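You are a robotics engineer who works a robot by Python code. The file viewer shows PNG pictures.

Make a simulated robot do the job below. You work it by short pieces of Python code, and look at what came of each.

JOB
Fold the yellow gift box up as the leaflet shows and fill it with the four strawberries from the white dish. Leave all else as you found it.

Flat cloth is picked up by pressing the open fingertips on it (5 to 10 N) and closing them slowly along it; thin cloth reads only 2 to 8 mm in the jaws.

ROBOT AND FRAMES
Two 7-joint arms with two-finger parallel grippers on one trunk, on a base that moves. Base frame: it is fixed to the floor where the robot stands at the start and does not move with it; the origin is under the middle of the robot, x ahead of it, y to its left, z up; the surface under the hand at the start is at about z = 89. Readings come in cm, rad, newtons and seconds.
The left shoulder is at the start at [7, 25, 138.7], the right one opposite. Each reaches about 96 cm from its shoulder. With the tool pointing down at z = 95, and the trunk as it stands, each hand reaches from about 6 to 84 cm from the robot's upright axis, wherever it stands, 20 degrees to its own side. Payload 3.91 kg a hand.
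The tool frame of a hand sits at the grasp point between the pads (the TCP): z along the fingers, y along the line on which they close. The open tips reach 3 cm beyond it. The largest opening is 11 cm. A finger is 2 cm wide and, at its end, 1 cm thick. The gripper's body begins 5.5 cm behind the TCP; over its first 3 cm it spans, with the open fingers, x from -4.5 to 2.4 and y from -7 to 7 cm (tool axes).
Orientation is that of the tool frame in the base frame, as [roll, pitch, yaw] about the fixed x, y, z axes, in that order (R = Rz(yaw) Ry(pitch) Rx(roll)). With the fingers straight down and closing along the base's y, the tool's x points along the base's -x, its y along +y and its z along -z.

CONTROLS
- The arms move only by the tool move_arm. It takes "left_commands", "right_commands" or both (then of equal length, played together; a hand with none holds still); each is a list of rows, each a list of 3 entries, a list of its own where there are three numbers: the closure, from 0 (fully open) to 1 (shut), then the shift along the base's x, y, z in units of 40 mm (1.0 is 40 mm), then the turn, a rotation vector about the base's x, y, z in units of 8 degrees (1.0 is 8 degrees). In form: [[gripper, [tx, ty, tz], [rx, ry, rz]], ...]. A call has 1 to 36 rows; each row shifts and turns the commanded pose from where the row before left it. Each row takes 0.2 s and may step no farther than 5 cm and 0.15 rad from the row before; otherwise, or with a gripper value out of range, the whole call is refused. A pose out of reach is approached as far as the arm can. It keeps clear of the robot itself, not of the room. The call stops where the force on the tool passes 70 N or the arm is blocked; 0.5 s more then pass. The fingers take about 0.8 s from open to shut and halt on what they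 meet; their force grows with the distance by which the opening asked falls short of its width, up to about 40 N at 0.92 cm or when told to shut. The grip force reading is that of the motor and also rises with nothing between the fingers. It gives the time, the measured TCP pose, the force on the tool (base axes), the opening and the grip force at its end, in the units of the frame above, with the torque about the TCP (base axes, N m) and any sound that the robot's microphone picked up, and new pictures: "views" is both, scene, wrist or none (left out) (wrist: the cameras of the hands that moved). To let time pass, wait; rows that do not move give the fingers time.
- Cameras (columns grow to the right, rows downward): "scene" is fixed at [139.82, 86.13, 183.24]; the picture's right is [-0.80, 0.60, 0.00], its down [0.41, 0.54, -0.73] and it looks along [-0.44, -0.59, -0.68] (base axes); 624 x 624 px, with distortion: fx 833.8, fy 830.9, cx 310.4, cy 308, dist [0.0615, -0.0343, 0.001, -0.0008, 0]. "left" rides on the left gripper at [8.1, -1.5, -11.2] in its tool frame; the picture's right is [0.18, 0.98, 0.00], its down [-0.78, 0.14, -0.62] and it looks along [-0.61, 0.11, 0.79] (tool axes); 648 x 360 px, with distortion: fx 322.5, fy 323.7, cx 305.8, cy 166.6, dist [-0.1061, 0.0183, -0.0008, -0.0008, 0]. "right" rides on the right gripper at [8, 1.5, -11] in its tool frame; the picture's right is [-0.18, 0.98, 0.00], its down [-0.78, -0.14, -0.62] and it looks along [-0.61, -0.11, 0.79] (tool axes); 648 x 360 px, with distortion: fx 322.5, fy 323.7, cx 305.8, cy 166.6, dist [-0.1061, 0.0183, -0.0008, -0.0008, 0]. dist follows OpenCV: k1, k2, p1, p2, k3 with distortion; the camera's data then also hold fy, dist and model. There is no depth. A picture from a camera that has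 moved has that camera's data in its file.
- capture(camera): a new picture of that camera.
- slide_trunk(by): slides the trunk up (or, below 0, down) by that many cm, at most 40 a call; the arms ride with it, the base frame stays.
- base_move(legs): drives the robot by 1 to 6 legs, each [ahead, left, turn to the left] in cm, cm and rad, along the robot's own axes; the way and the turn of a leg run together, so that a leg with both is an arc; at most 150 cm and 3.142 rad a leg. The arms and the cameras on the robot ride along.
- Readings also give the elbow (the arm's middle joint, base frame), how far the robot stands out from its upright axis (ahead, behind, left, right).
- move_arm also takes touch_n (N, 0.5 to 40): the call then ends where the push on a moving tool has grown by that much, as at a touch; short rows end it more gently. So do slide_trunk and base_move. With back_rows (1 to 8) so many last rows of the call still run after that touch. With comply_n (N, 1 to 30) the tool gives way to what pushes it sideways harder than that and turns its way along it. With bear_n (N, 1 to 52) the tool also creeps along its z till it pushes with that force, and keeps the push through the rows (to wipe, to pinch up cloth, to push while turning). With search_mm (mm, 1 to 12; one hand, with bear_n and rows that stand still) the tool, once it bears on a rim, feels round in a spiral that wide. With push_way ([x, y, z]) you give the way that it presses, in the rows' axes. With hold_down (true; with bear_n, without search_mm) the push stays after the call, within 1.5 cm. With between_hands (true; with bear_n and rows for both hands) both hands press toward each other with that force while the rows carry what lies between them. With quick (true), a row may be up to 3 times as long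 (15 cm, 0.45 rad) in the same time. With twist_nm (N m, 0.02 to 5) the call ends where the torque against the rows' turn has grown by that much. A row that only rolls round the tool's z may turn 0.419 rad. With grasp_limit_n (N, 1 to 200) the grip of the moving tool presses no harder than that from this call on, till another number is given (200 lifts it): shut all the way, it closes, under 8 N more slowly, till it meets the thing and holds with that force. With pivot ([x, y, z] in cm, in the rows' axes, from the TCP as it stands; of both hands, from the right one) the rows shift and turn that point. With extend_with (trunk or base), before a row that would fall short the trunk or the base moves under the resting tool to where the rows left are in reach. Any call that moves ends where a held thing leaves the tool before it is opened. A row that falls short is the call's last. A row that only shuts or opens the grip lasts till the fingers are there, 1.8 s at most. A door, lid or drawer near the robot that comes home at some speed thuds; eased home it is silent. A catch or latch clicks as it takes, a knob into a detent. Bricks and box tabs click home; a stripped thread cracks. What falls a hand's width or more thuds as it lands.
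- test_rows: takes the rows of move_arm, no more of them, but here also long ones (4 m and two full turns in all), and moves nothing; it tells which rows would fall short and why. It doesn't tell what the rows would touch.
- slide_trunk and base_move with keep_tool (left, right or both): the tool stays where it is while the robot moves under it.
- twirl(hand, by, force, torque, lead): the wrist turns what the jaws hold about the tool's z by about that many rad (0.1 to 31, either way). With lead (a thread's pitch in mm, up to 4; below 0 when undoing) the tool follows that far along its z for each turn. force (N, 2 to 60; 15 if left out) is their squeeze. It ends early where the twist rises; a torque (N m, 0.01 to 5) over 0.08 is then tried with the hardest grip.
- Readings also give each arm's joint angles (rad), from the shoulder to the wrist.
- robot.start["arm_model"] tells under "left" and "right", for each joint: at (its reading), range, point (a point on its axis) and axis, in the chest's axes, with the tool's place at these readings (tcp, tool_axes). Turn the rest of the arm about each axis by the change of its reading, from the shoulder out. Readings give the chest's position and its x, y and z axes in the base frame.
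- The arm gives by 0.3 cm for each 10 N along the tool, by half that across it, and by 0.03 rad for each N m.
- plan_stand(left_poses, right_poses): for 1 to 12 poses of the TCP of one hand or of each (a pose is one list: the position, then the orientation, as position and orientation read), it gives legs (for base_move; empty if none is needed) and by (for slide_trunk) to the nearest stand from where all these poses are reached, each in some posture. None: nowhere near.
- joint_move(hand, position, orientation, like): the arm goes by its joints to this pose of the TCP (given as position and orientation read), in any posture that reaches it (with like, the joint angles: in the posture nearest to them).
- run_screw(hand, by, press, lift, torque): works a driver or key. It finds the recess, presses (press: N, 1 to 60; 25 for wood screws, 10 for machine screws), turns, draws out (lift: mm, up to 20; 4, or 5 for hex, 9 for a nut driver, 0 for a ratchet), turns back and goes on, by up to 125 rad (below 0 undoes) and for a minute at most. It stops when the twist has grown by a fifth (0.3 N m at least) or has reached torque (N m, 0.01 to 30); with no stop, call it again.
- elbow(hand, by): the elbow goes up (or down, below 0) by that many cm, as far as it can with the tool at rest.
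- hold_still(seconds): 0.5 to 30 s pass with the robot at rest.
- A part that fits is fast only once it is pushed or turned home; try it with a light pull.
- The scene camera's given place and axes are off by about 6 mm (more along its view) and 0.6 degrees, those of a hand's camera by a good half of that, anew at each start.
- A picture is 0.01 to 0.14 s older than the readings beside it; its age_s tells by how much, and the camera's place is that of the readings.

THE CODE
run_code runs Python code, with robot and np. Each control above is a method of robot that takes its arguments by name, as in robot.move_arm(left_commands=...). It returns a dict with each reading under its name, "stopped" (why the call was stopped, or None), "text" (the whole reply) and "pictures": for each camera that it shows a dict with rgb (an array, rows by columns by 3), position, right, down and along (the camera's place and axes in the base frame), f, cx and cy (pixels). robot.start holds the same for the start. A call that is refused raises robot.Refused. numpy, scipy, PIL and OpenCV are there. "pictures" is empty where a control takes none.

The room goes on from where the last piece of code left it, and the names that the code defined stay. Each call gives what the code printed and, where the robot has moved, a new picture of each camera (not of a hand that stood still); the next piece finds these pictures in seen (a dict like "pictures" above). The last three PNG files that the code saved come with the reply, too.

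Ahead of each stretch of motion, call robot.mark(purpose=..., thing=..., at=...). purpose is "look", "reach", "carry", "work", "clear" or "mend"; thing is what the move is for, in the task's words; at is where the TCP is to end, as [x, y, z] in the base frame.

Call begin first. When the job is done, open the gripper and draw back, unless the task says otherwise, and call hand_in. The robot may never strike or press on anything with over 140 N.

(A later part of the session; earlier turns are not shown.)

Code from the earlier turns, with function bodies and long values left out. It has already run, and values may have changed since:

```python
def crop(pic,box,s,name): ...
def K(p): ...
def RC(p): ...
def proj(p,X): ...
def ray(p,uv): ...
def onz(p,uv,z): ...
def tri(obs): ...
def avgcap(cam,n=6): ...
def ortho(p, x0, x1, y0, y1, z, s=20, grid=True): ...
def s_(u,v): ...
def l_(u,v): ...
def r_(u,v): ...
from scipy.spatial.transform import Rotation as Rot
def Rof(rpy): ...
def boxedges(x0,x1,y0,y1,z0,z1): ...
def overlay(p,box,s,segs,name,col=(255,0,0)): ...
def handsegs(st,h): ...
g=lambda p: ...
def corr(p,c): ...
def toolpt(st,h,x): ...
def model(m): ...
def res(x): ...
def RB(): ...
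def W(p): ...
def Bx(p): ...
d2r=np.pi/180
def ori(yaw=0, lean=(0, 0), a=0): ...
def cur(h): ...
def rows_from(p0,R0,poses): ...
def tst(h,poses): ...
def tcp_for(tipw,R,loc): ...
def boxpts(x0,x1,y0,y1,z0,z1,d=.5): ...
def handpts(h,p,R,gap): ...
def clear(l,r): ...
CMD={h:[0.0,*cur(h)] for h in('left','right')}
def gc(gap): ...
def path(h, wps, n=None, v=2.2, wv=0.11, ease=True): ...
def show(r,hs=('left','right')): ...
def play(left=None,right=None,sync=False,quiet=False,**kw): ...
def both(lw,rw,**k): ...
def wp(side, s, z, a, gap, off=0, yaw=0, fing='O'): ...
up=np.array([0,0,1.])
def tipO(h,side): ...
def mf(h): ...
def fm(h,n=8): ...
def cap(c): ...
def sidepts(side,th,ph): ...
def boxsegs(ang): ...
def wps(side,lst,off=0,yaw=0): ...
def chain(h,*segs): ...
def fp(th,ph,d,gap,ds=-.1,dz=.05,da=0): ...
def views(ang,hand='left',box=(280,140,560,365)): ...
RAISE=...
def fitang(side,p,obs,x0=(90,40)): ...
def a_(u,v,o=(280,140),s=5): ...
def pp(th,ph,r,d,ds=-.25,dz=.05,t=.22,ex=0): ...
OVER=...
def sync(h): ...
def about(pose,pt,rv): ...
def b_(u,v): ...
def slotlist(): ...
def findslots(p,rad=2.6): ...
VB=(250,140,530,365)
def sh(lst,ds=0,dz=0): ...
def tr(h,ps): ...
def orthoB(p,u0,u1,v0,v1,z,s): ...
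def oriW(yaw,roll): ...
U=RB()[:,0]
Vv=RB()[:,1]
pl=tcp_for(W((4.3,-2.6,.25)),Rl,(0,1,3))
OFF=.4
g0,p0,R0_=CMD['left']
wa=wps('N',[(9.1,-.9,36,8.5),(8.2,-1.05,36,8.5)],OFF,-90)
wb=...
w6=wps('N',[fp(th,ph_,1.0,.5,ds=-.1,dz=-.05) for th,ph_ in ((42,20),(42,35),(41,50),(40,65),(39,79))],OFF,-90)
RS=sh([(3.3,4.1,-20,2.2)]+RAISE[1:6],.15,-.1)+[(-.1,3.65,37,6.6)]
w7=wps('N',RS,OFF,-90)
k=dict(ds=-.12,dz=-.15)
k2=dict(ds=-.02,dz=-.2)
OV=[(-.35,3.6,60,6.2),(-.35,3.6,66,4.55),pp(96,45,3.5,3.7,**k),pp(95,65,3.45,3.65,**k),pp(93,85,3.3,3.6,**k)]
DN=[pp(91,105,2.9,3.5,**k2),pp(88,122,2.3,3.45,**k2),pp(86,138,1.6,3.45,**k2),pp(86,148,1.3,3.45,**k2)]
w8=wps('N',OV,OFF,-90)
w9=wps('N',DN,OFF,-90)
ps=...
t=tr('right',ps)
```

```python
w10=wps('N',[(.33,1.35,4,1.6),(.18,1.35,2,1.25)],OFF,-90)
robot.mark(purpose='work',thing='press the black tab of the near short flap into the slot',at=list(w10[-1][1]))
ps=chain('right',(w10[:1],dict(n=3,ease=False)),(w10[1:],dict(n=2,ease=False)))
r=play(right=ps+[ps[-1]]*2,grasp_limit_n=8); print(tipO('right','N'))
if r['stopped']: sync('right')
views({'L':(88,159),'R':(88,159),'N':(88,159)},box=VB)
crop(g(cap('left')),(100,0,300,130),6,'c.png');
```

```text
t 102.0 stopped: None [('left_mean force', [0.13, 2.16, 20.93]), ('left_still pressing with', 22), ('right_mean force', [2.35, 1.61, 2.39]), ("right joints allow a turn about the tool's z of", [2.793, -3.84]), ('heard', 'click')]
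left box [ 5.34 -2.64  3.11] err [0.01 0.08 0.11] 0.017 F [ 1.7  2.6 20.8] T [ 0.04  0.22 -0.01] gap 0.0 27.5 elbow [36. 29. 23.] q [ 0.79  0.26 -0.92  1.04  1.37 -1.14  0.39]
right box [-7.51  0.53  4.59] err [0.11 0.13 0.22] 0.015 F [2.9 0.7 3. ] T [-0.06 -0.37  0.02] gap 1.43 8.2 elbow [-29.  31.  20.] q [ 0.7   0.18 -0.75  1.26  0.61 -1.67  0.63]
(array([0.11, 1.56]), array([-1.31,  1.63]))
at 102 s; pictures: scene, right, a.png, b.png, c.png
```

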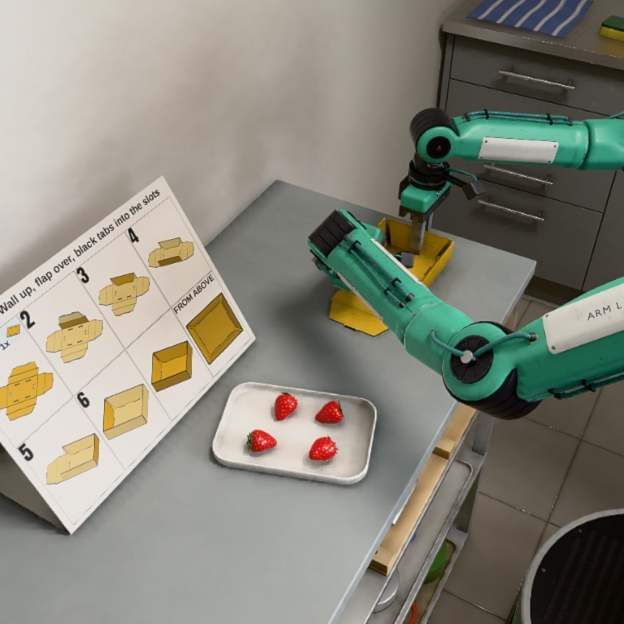

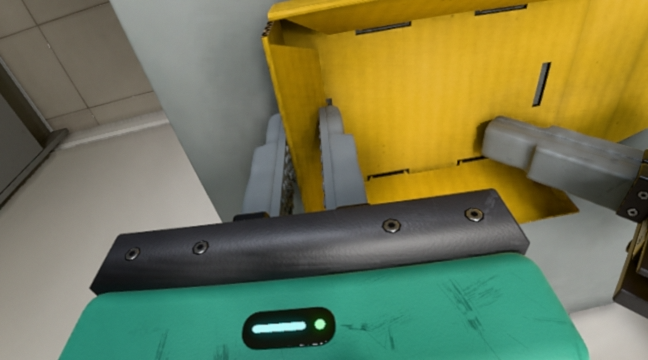

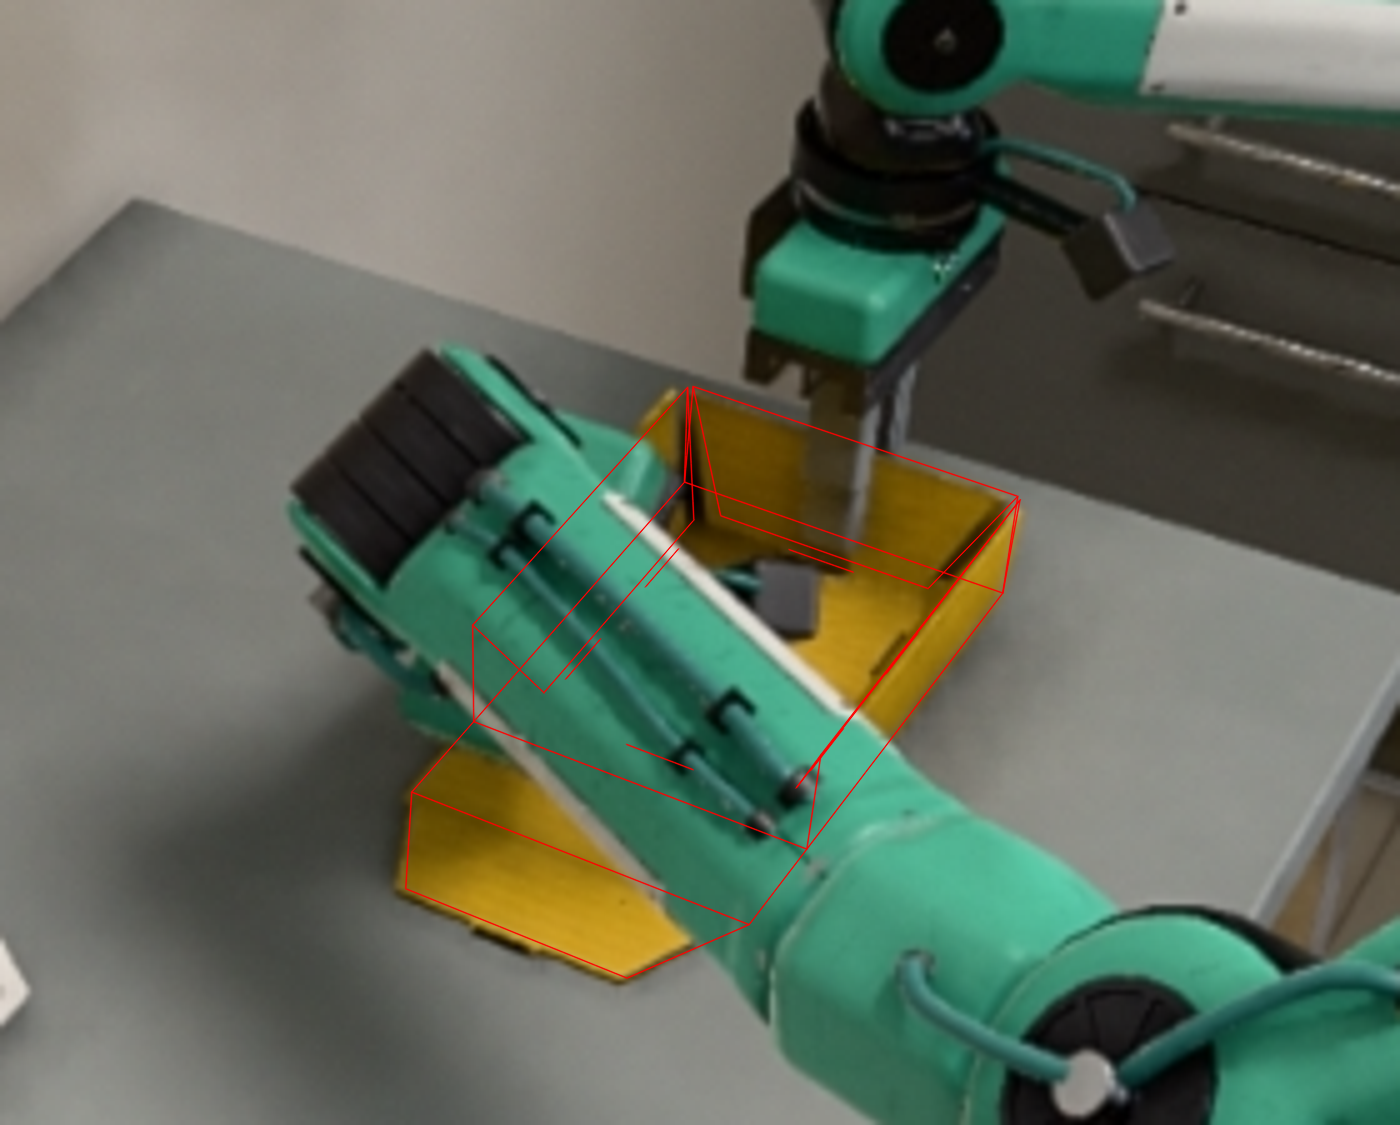

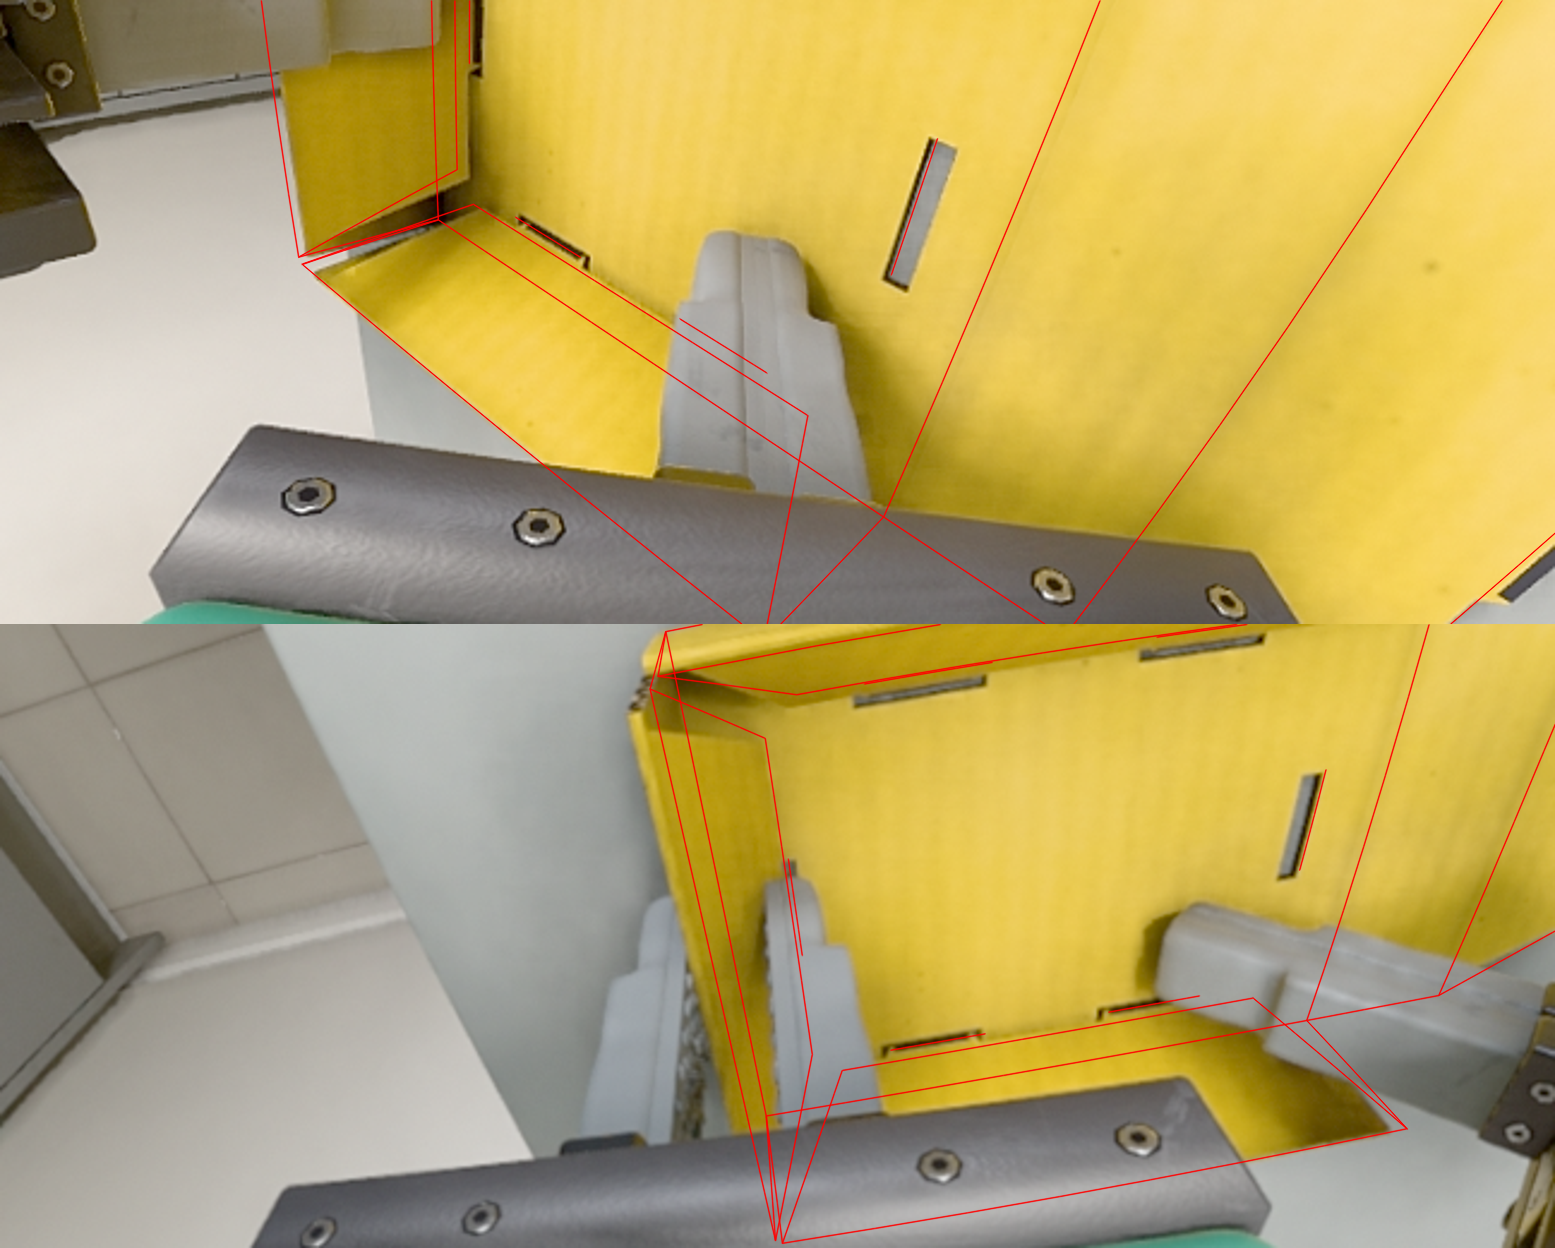

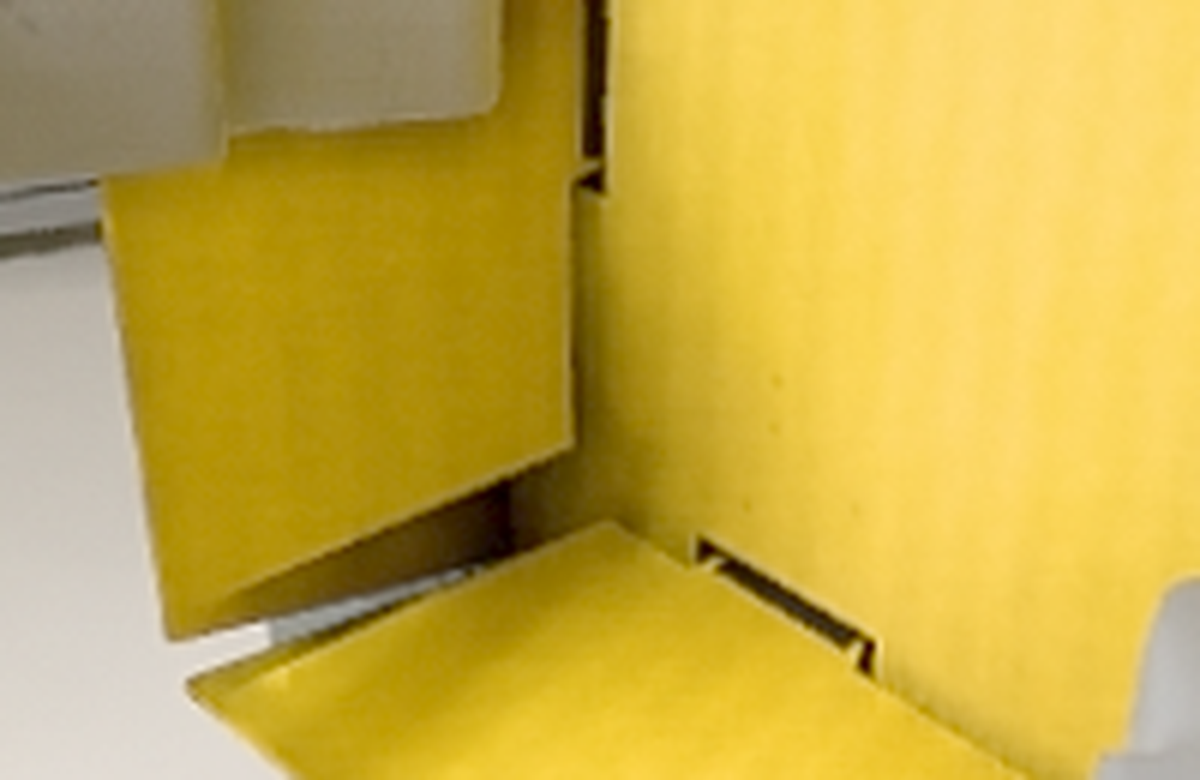

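```python
sync('left'); g0,p0,R0_=CMD['left']; OFF=.4
lp=path('left',[(.92,p0+up*4+U*1.5,R0_),wp('F',10,5.4,30,8.5,off=OFF,yaw=-90)],v=1.6); n=len(lp)
Rq=tuple(CMD['right']); Rt=about(Rq,W((-8.2,0,.05)),-Vv*8.5*d2r); Rt=(Rt[0],Rt[1]+.25*up,Rt[2])
rp=[Rq]*4+path('right',[Rt],n=n-4)
robot.mark(purpose='reach',thing='edge of the far short flap',at=list(lp[-1][1]))
r=play(lp,rp); sync('left'); print(tipO('left','F'))
if r['stopped']: sync('right')
ANG={'L':(88,159),'R':(88,159),'N':(88,159)}
views(ANG,box=VB)
```

```text
t 105.3 stopped: None [("left joints allow a turn about the tool's z of", [3.491, -2.443]), ("right joints allow a turn about the tool's z of", [2.793, -3.84])]
left box [15.78  0.5   9.03] err [ 0.    0.1  -1.09] 0.014 F [-0.3  0.1  0.5] T [-0.02 -0.    0.05] gap 8.49 0.0 elbow [45. 32. 26.] q [ 0.79  0.52 -0.91  1.38  1.32 -1.32  0.57]
right box [-8.23  0.52  4.76] err [0.04 0.12 0.1 ] 0.004 F [-0.  -0.1 -0.6] T [-0.01  0.    0.  ] gap 1.33 4.0 elbow [-31.  32.  20.] q [ 0.66  0.21 -0.67  1.3   0.7  -1.62  0.58]
(array([10.06,  4.34]), array([2.65, 8.49]))
at 105 s; pictures: scene, right, left, a.png, b.png
```

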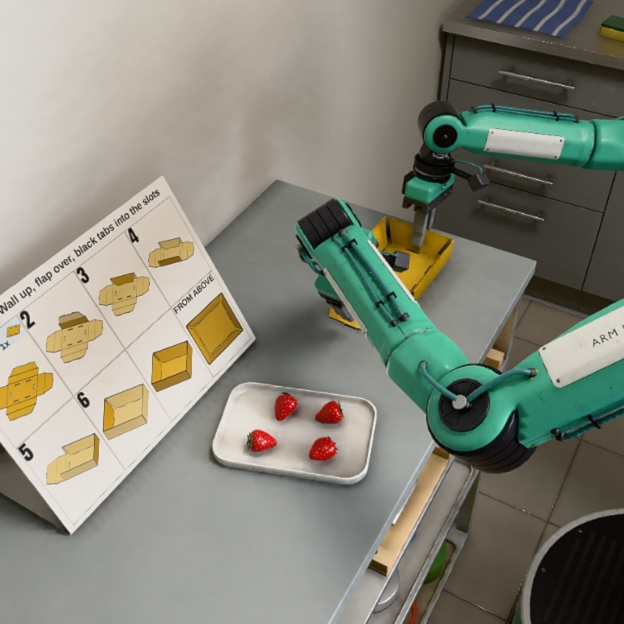

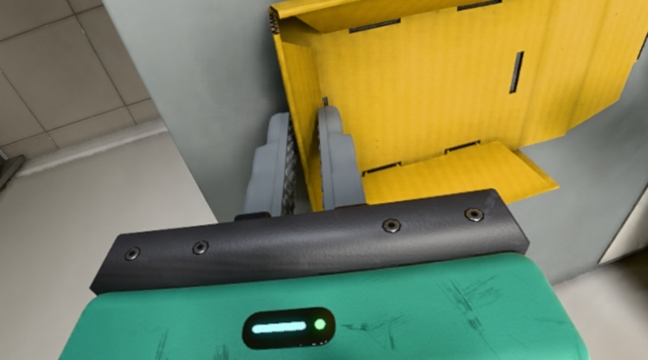

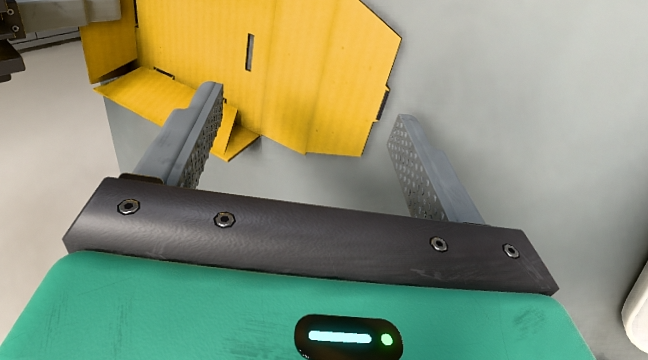

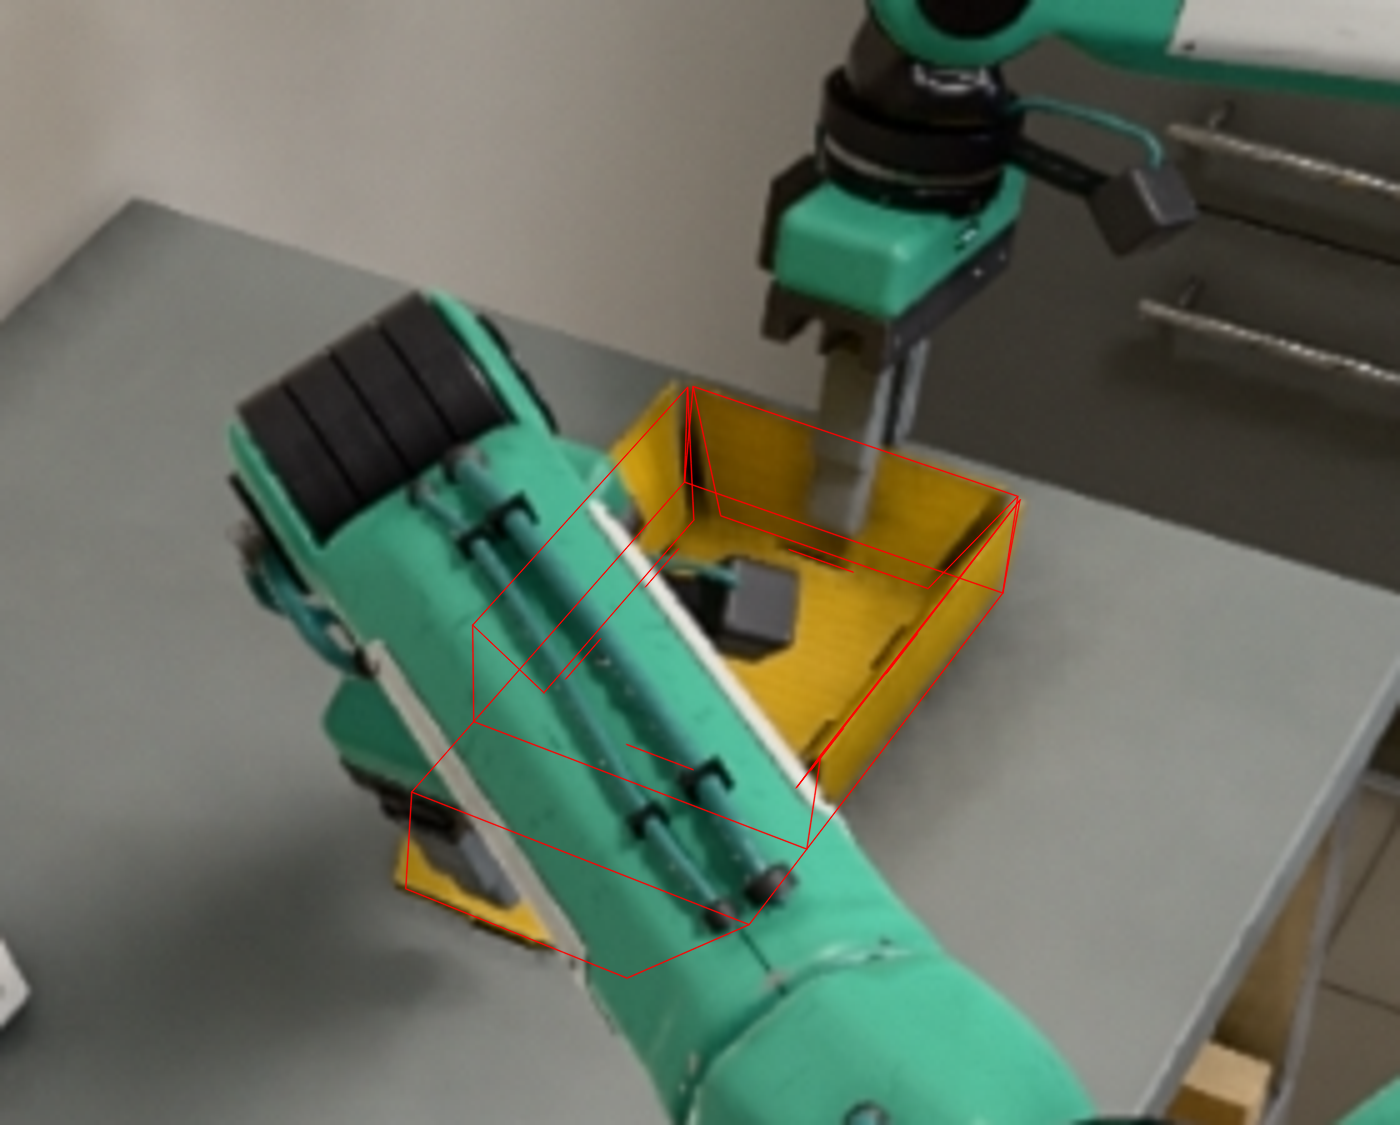

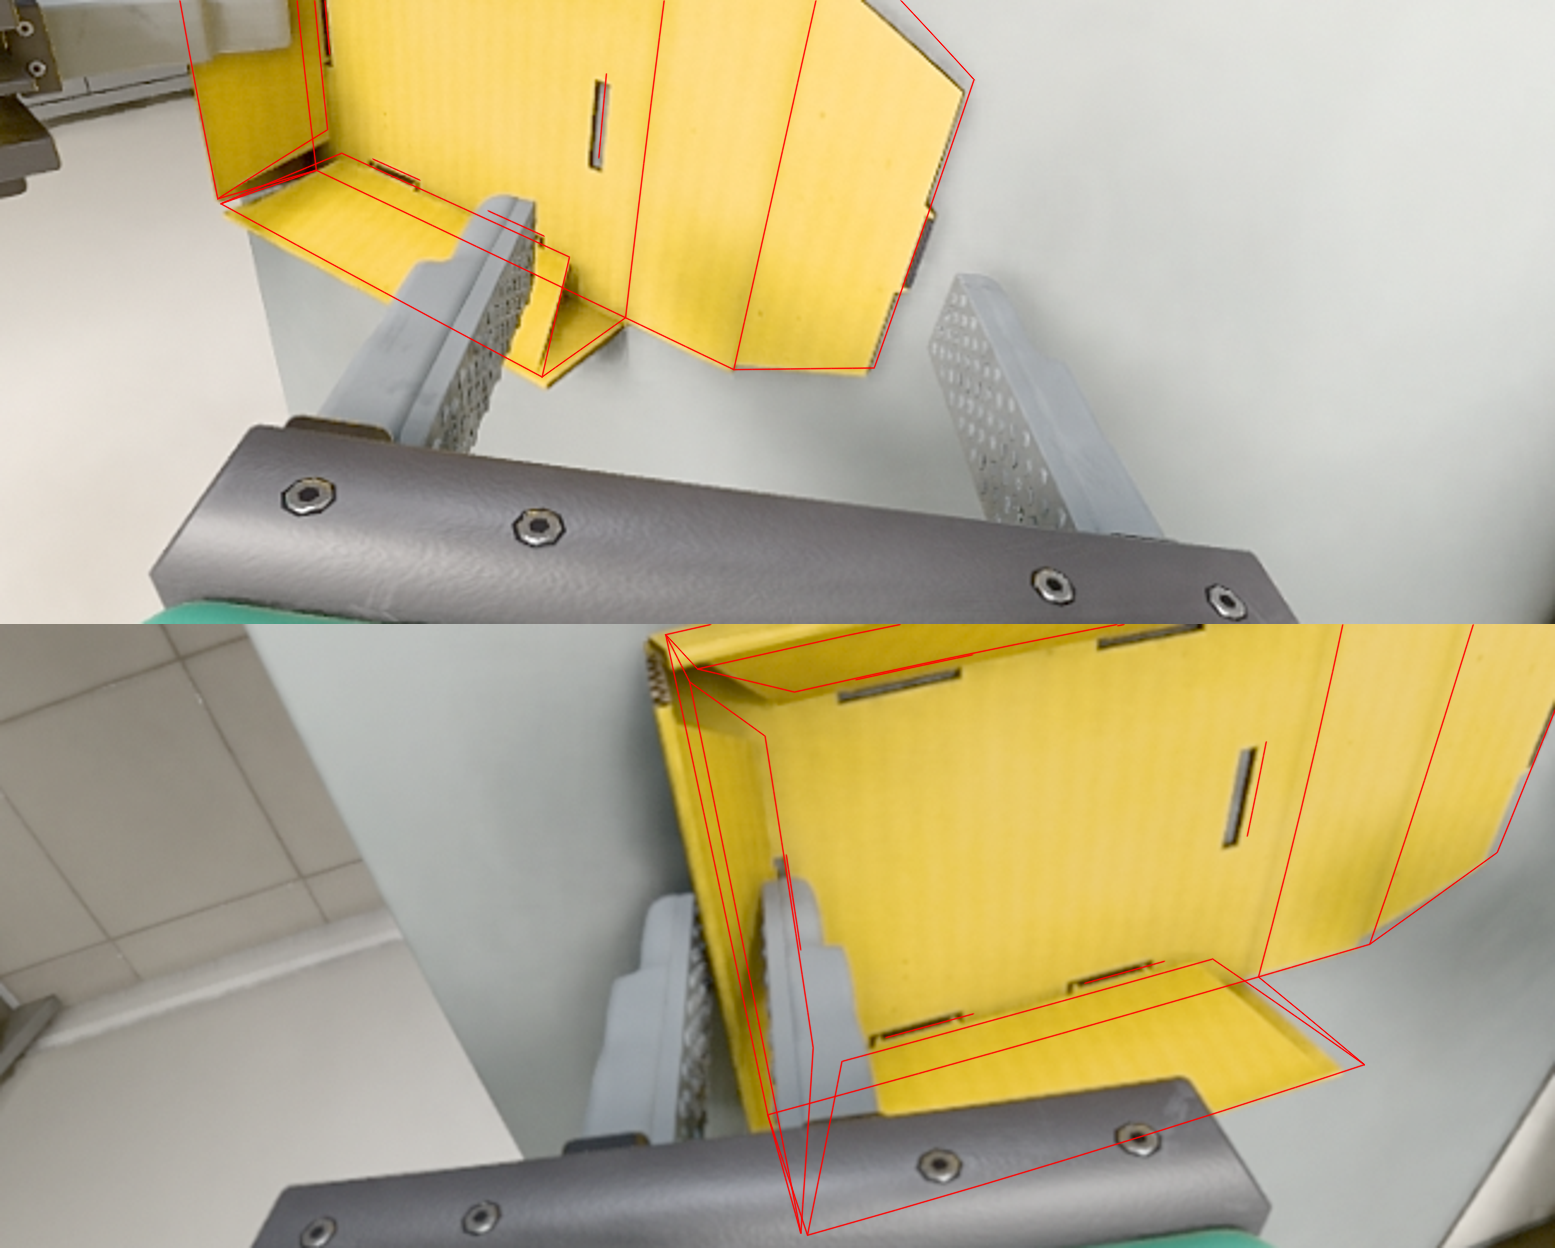

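```python
Rq=(gc(.95),CMD['right'][1],CMD['right'][2]); Rt=about(Rq,W((-8.3,0,.2)),-Vv*7*d2r); Rt=(Rt[0],Rt[1]-.08*up,Rt[2]); CMD['right'][0]=Rq[0]
robot.mark(purpose='work',thing='tip the yellow gift box to free the far flap',at=list(Rt[1]))
r=play(right=[Rq]*2+path('right',[Rt],n=5),grasp_limit_n=8)
Lq=cap('left'); Rp=cap('right')
pv=W((-8.3,0,.1)); Q=Rot.from_rotvec(-Vv*6.8*d2r).as_matrix()
sg=[(pv+Q@(a-pv-U*.15-Vv*.2),pv+Q@(b-pv-U*.15-Vv*.2)) for a,b in boxsegs(ANG)]
overlay(g(Lq),(0,0,520,240),3,sg,'a.png');
```

```text
t 107.3 stopped: None [("right joints allow a turn about the tool's z of", [2.793, -3.665])]
left box [15.85  0.53  9.01] err [ 0.06  0.03 -0.02] 0.0 F [0.8 0.6 0.1] T [-0.03  0.   -0.01] gap 8.49 0.1 elbow [45. 32. 26.] q [ 0.79  0.52 -0.91  1.38  1.32 -1.32  0.56]
right box [-8.81  0.51  4.6 ] err [0.   0.11 0.05] 0.002 F [ 0.4 -0.3 -1.1] T [-0.    0.04  0.02] gap 1.32 7.2 elbow [-31.  34.  19.] q [ 0.62  0.23 -0.61  1.31  0.78 -1.57  0.52]
at 107 s; pictures: scene, right, a.png
```

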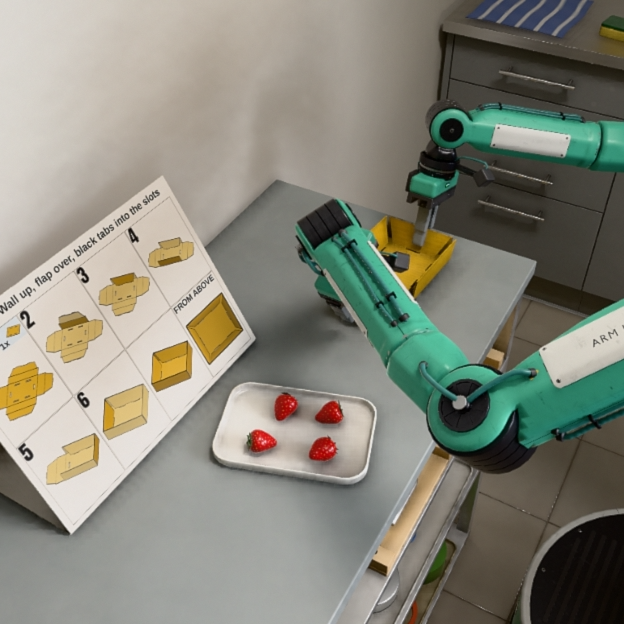

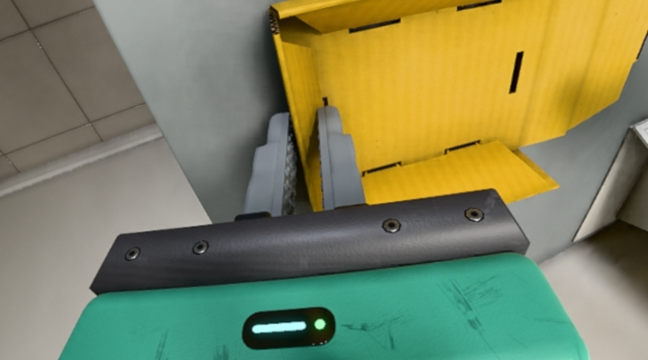

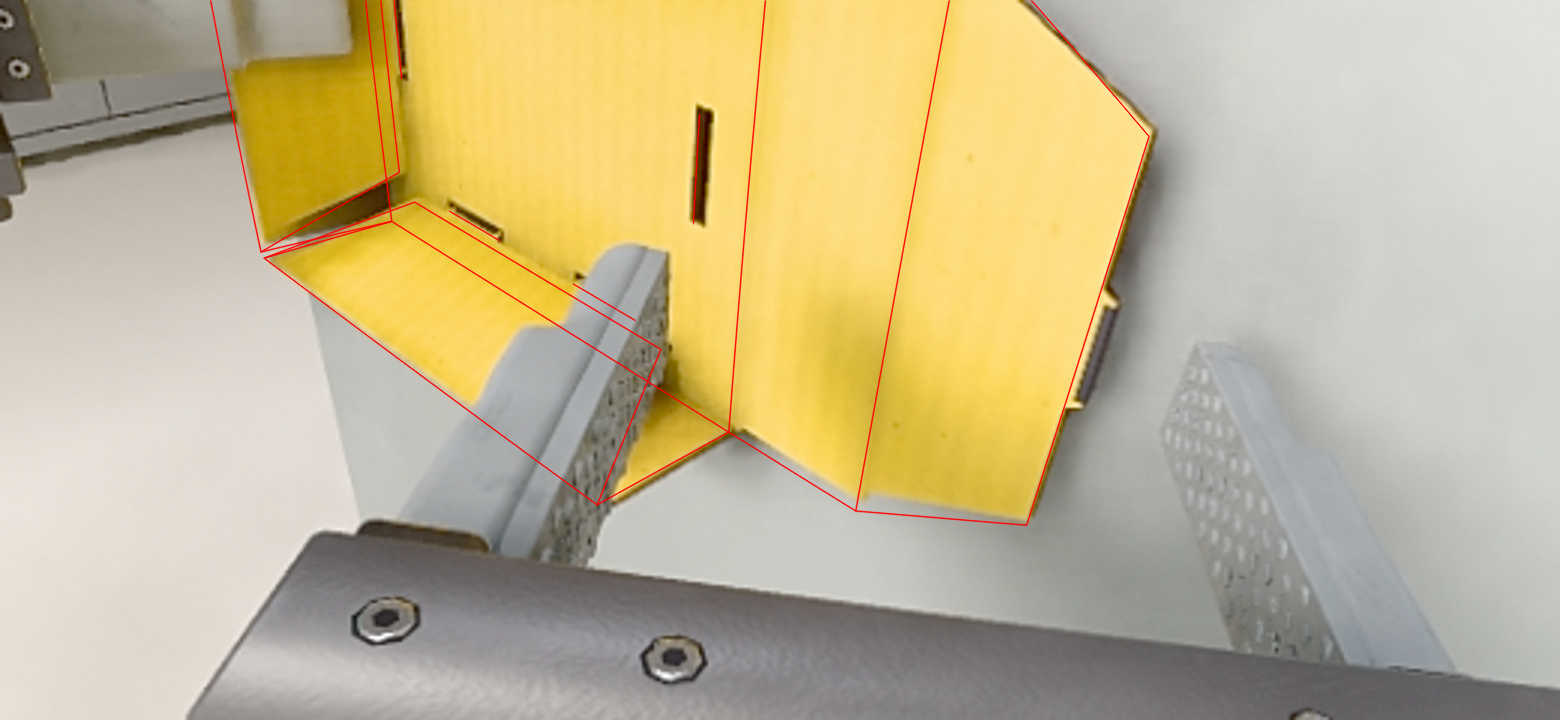

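```python
w=wps('F',[(9.2,1.4,32,8.5),(7.0,1.0,38,8.5)],OFF,-90)
robot.mark(purpose='reach',thing='under the far short flap',at=list(w[-1][1]))
r=play(path('left',w,v=.9),quiet=True); print(tipO('left','F'),r['stopped'])
Rh=ori(-90,(-1,0),38); ph=tcp_for(W((-2.7,-2.6,.25)),Rh,(0,-1,3))
print([round(clear((*wp('F',*q,off=OFF,yaw=-90)[1:],q[3]),(ph,Rh,0)),1) for q in[fp(39,79,1,.5),fp(38,76,1,.5),RAISE[2],RAISE[-1],OVER[0],OVER[4],(.3,1.4,0,1.5)]])
g0,p0,R0_=CMD['right']; Rm=ori(-90,(-1,0),27)
rw=[(gc(2.8),p0-R0_[:,2]*.8,R0_),(gc(2.8),p0-R0_[:,2]*4.6,R0_),(gc(1),tcp_for(W((-5.8,-1.2,6)),Rm,(0,0,3)),Rm),(1,ph-Rh[:,2]*3+up*1.6,Rh),(1,ph+up*1.0,Rh)]
rp=chain('right',(rw[:1],dict(n=3,ease=False)),(rw[1:],dict(v=1.5)))
robot.mark(purpose='reach',thing='floor of the yellow gift box',at=list(rp[-1][1]))
r=play(right=rp,grasp_limit_n=200)
overlay(g(cap('left')),(0,0,520,240),2.4,sg,'c.png')
if not r['stopped']:
    sync('right'); g0,p0,R0_=CMD['right']
    robot.mark(purpose='work',thing='hold the floor of the yellow gift box down',at=list(ph))
    r=play(right=[(1,p0-up*.4,R0_),(1,p0-up*.8,R0_)]+[(1,p0-up*1.0,R0_)]*4,bear_n=22,push_way=[0,0,-1],hold_down=True,sync=True)
print(findslots(cap('left')),findslots(cap('right')))
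views(dict(ANG,F=(16,6)),box=VB)
```

```text
(array([7.18, 0.98]), array([0.45, 6.16])) None
[np.float64(3.1), np.float64(4.0), np.float64(5.7), np.float64(5.4), np.float64(6.4), np.float64(5.5), np.float64(4.6)]
t 112.3 stopped: None [("right joints allow a turn about the tool's z of", [2.967, -3.316])]
left box [13.63  0.29  5.93] err [ 0.18 -0.11 -0.05] 0.008 F [ 0.7 -0.4  1.3] T [0.01 0.02 0.05] gap 8.49 0.5 elbow [43. 33. 24.] q [ 0.73  0.48 -0.88  1.3   1.4  -1.21  0.45]
right box [-3.61 -2.58  4.39] err [0.15 0.02 0.16] 0.006 F [ 0.4  1.3 -0.2] T [ 0.01 -0.02 -0.03] gap 0.03 28.0 elbow [-27.  33.  19.] q [ 0.63  0.12 -0.47  1.11  0.98 -1.42  0.32]
t 113.6 stopped: None [('left_mean force', [1.55, 0.61, -0.35]), ('right_mean force', [-2.08, 2.35, 21.73]), ('right_still pressing with', 22), ("right joints allow a turn about the tool's z of", [2.967, -3.316])]
left box [13.45  0.53  5.92] err [-0.01  0.13 -0.06] 0.009 F [ 2.3  0.3 -1.6] T [ 0.05 -0.07  0.06] gap 8.51 0.8 elbow [43. 33. 24.] q [ 0.73  0.48 -0.89  1.29  1.4  -1.21  0.45]
right box [-3.63 -2.6   2.94] err [-0.02 -0.02 -0.45] 0.019 F [-2.2  4.1 22.8] T [ 0.12 -0.18  0.03] gap 0.03 27.0 elbow [-27.  33.  19.] q [ 0.64  0.11 -0.46  1.05  1.   -1.39  0.27]
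{'F': array([-0.22, -0.23])} {'Rf': array([-0.48,  0.04]), 'F': array([-0.52, -0.16]), 'N': array([-0.08, -0.1 ])}
at 114 s; pictures: scene, right, left, c.png, a.png, b.png
```

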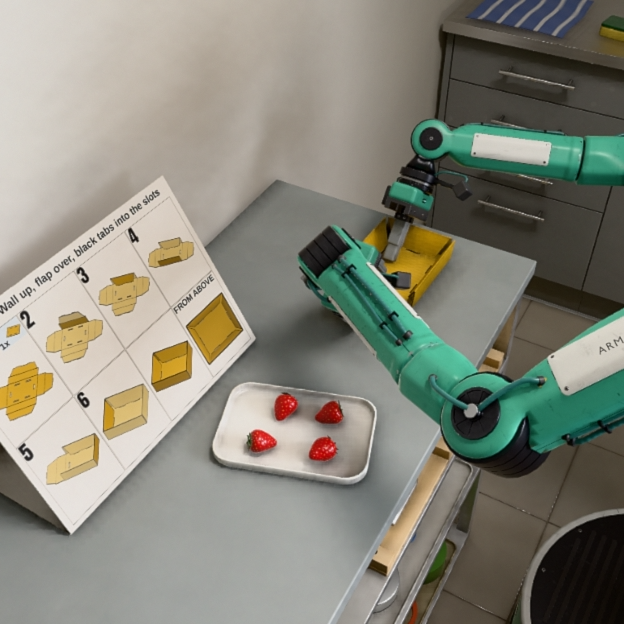

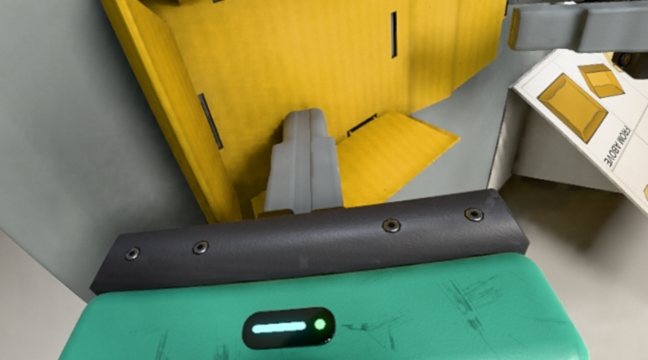

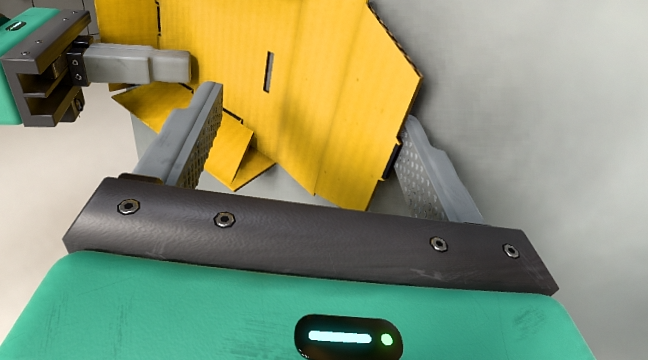

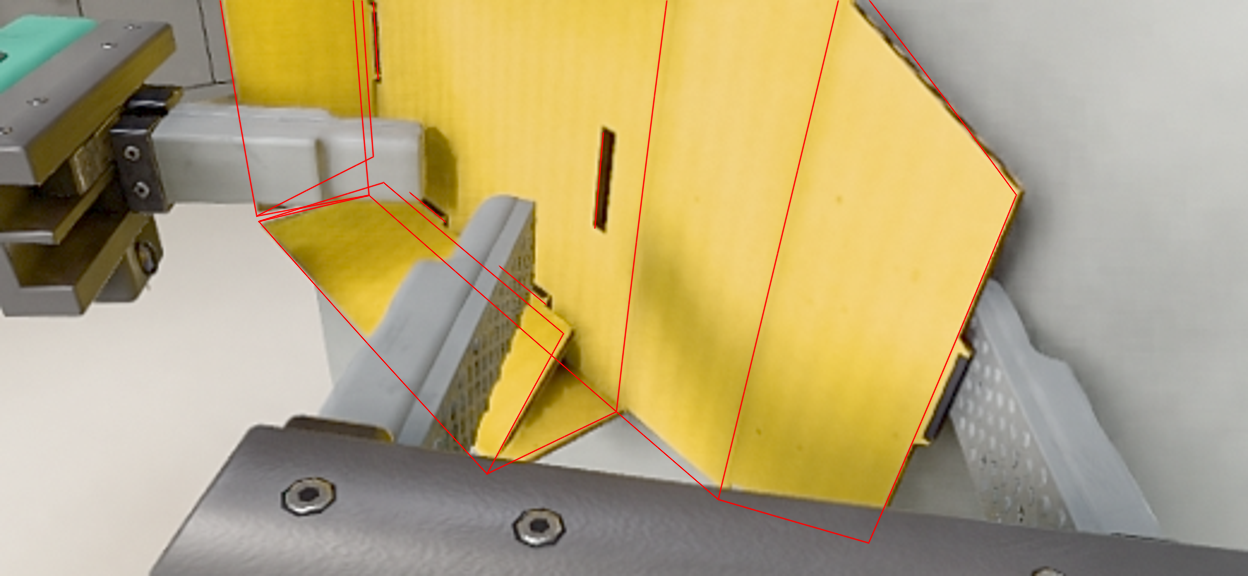

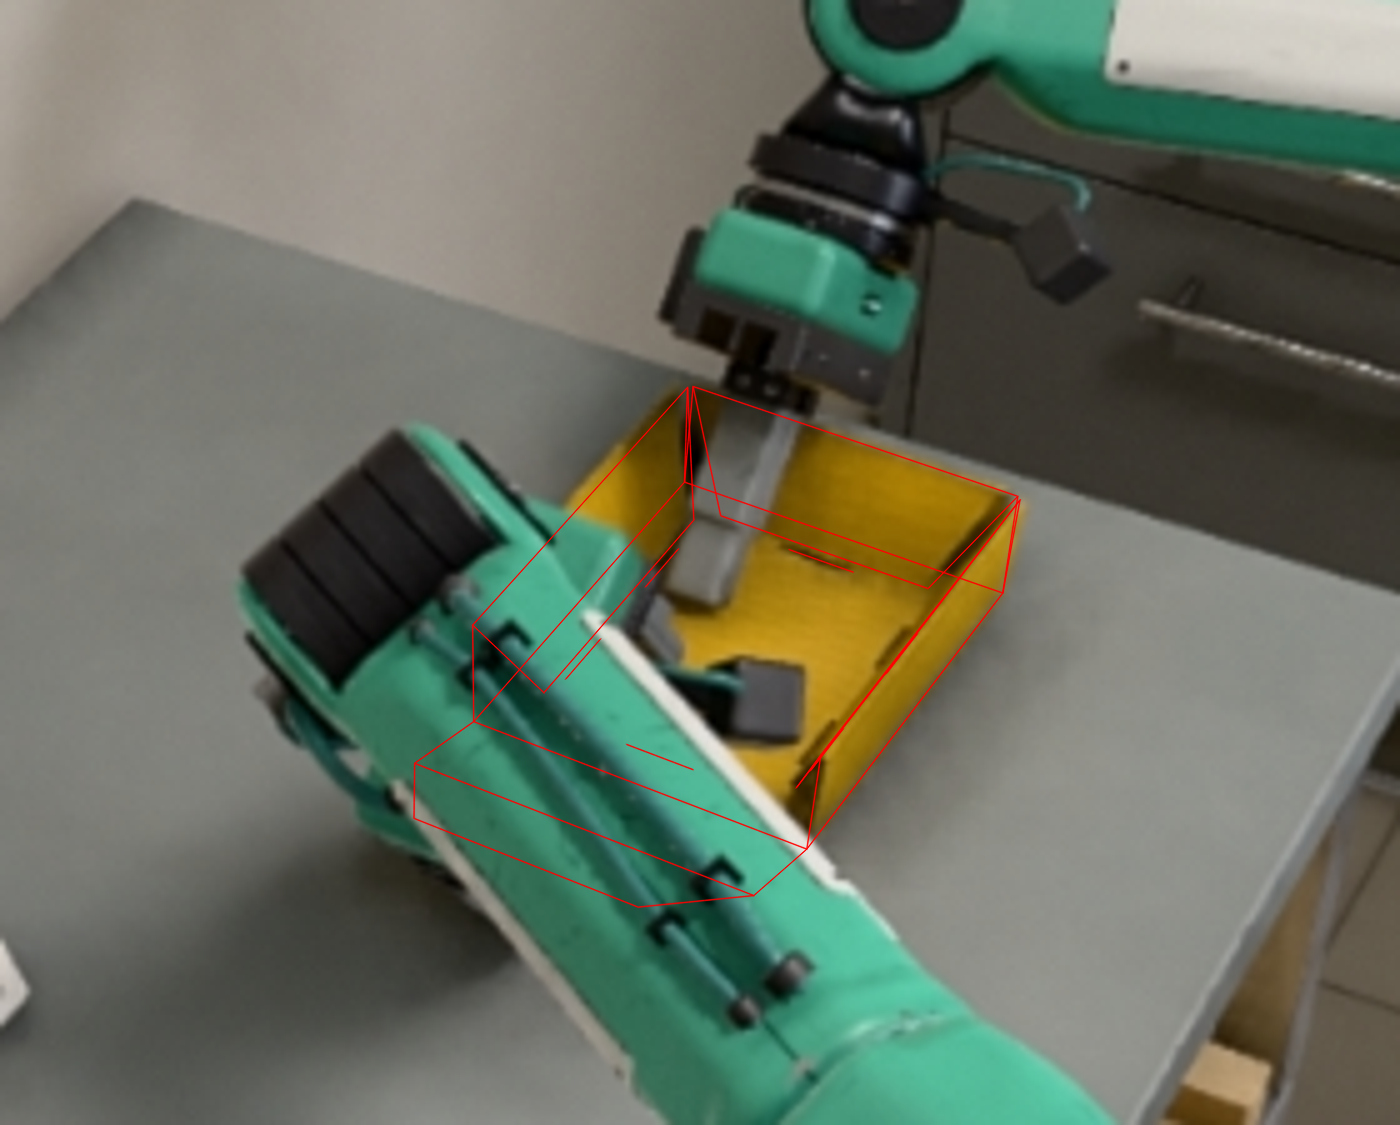

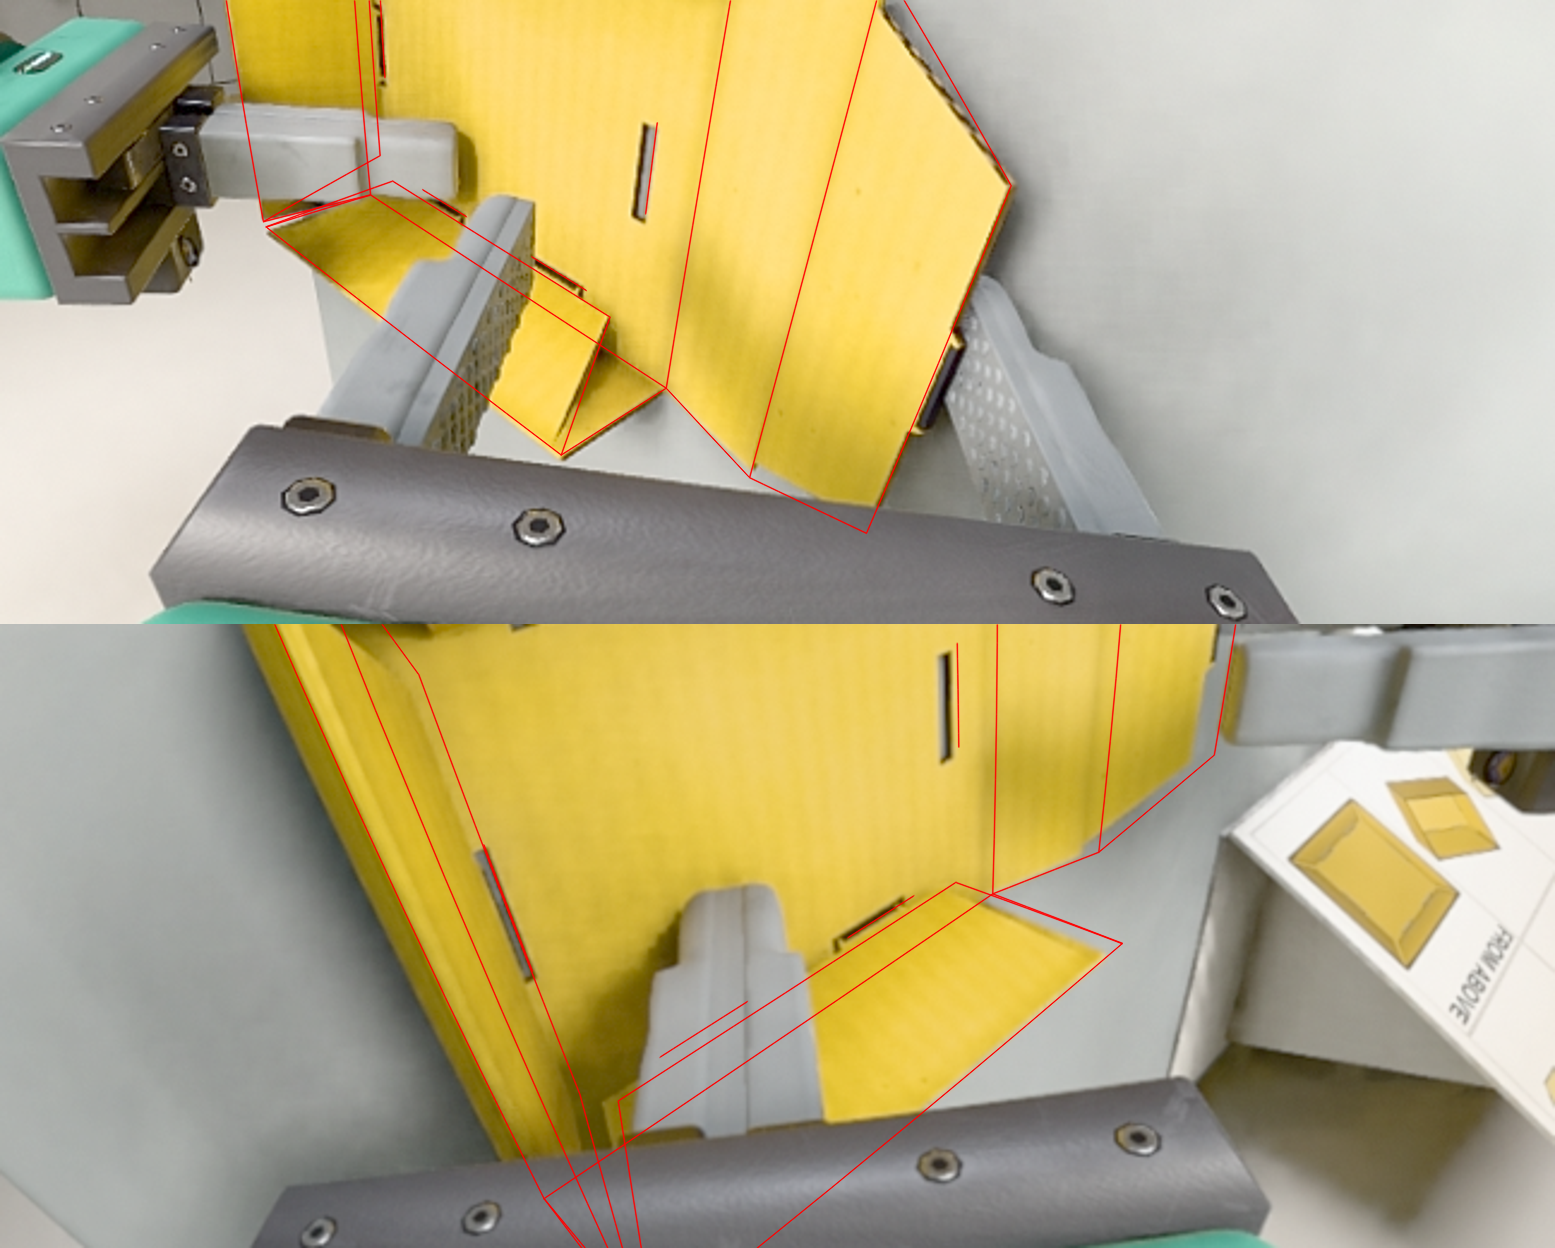

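```python
BC=W((-.17,-.15,0)); OFF=.45
w5=wps('F',[(6.3,2.7,40,7),fp(34,12,1.8,5),fp(39,11,1.2,2.6),fp(42,10,1.0,.5)],OFF,-90)
w6=wps('F',[fp(th,ph_,1.0,.5,ds=-.1,dz=0) for th,ph_ in ((42,20),(42,35),(41,50),(40,65),(39,78))],OFF,-90)
RS=sh([(3.3,4.1,-20,2.2)]+RAISE[1:6],.12,0)+[(-.12,3.75,37,6.6)]
w7=wps('F',RS,OFF,-90)
ps=chain('left',(w5,dict(n=11,ease=False)),(w6,dict(n=12)),(w7,dict(n=13,v=.7,wv=.1,ease=False)))
t=tr('left',ps); print(len(ps),t)
if t.startswith('every'):
    robot.mark(purpose='work',thing='crease the far short flap and stand its wall up',at=list(ps[-1][1]))
    r=play(ps[:11],quiet=True); print(tipO('left','F'),r['left_contact_force'],r['stopped'],findslots(cap('left')))
    overlay(g(cap('left')),(0,0,520,240),2.4,boxsegs(dict(ANG,F=(42,10))),'c.png')
    if not r['stopped'] and np.linalg.norm(r['left_contact_force'])<7:
        r=play(ps[11:]); print(tipO('left','F'))
    if r['stopped']: sync('left')
    views(dict(ANG,F=(92,33)),box=VB)
```

```text
36 every row is in reach
(array([4.18, 3.72]), array([3.77, 4.03])) [1.5, 1.2, -1.6] None {'Rf': array([-0.1 , -0.01]), 'F': array([-0.11, -0.14])}
t 122.3 stopped: None [('right_still pressing with', 22), ("left joints allow a turn about the tool's z of", [3.491, -2.443])]
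left box [7.18 0.43 8.19] err [ 0.17 -0.02  0.06] 0.006 F [2.4 0.1 0.4] T [-0.02 -0.08 -0.02] gap 6.64 0.9 elbow [40. 31. 24.] q [ 0.78  0.38 -0.93  1.31  1.33 -1.21  0.58]
right box [-3.5  -2.52  3.03] err [-0.05 -0.07  0.09] 0.019 F [-1.1  2.5 21.7] T [ 0.07 -0.22  0.06] gap 0.03 27.5 elbow [-27.  33.  19.] q [ 0.64  0.11 -0.46  1.05  1.   -1.39  0.27]
(array([0.09, 3.8 ]), array([-5.23,  7.77]))
at 122 s; pictures: scene, left, c.png, a.png, b.png
```

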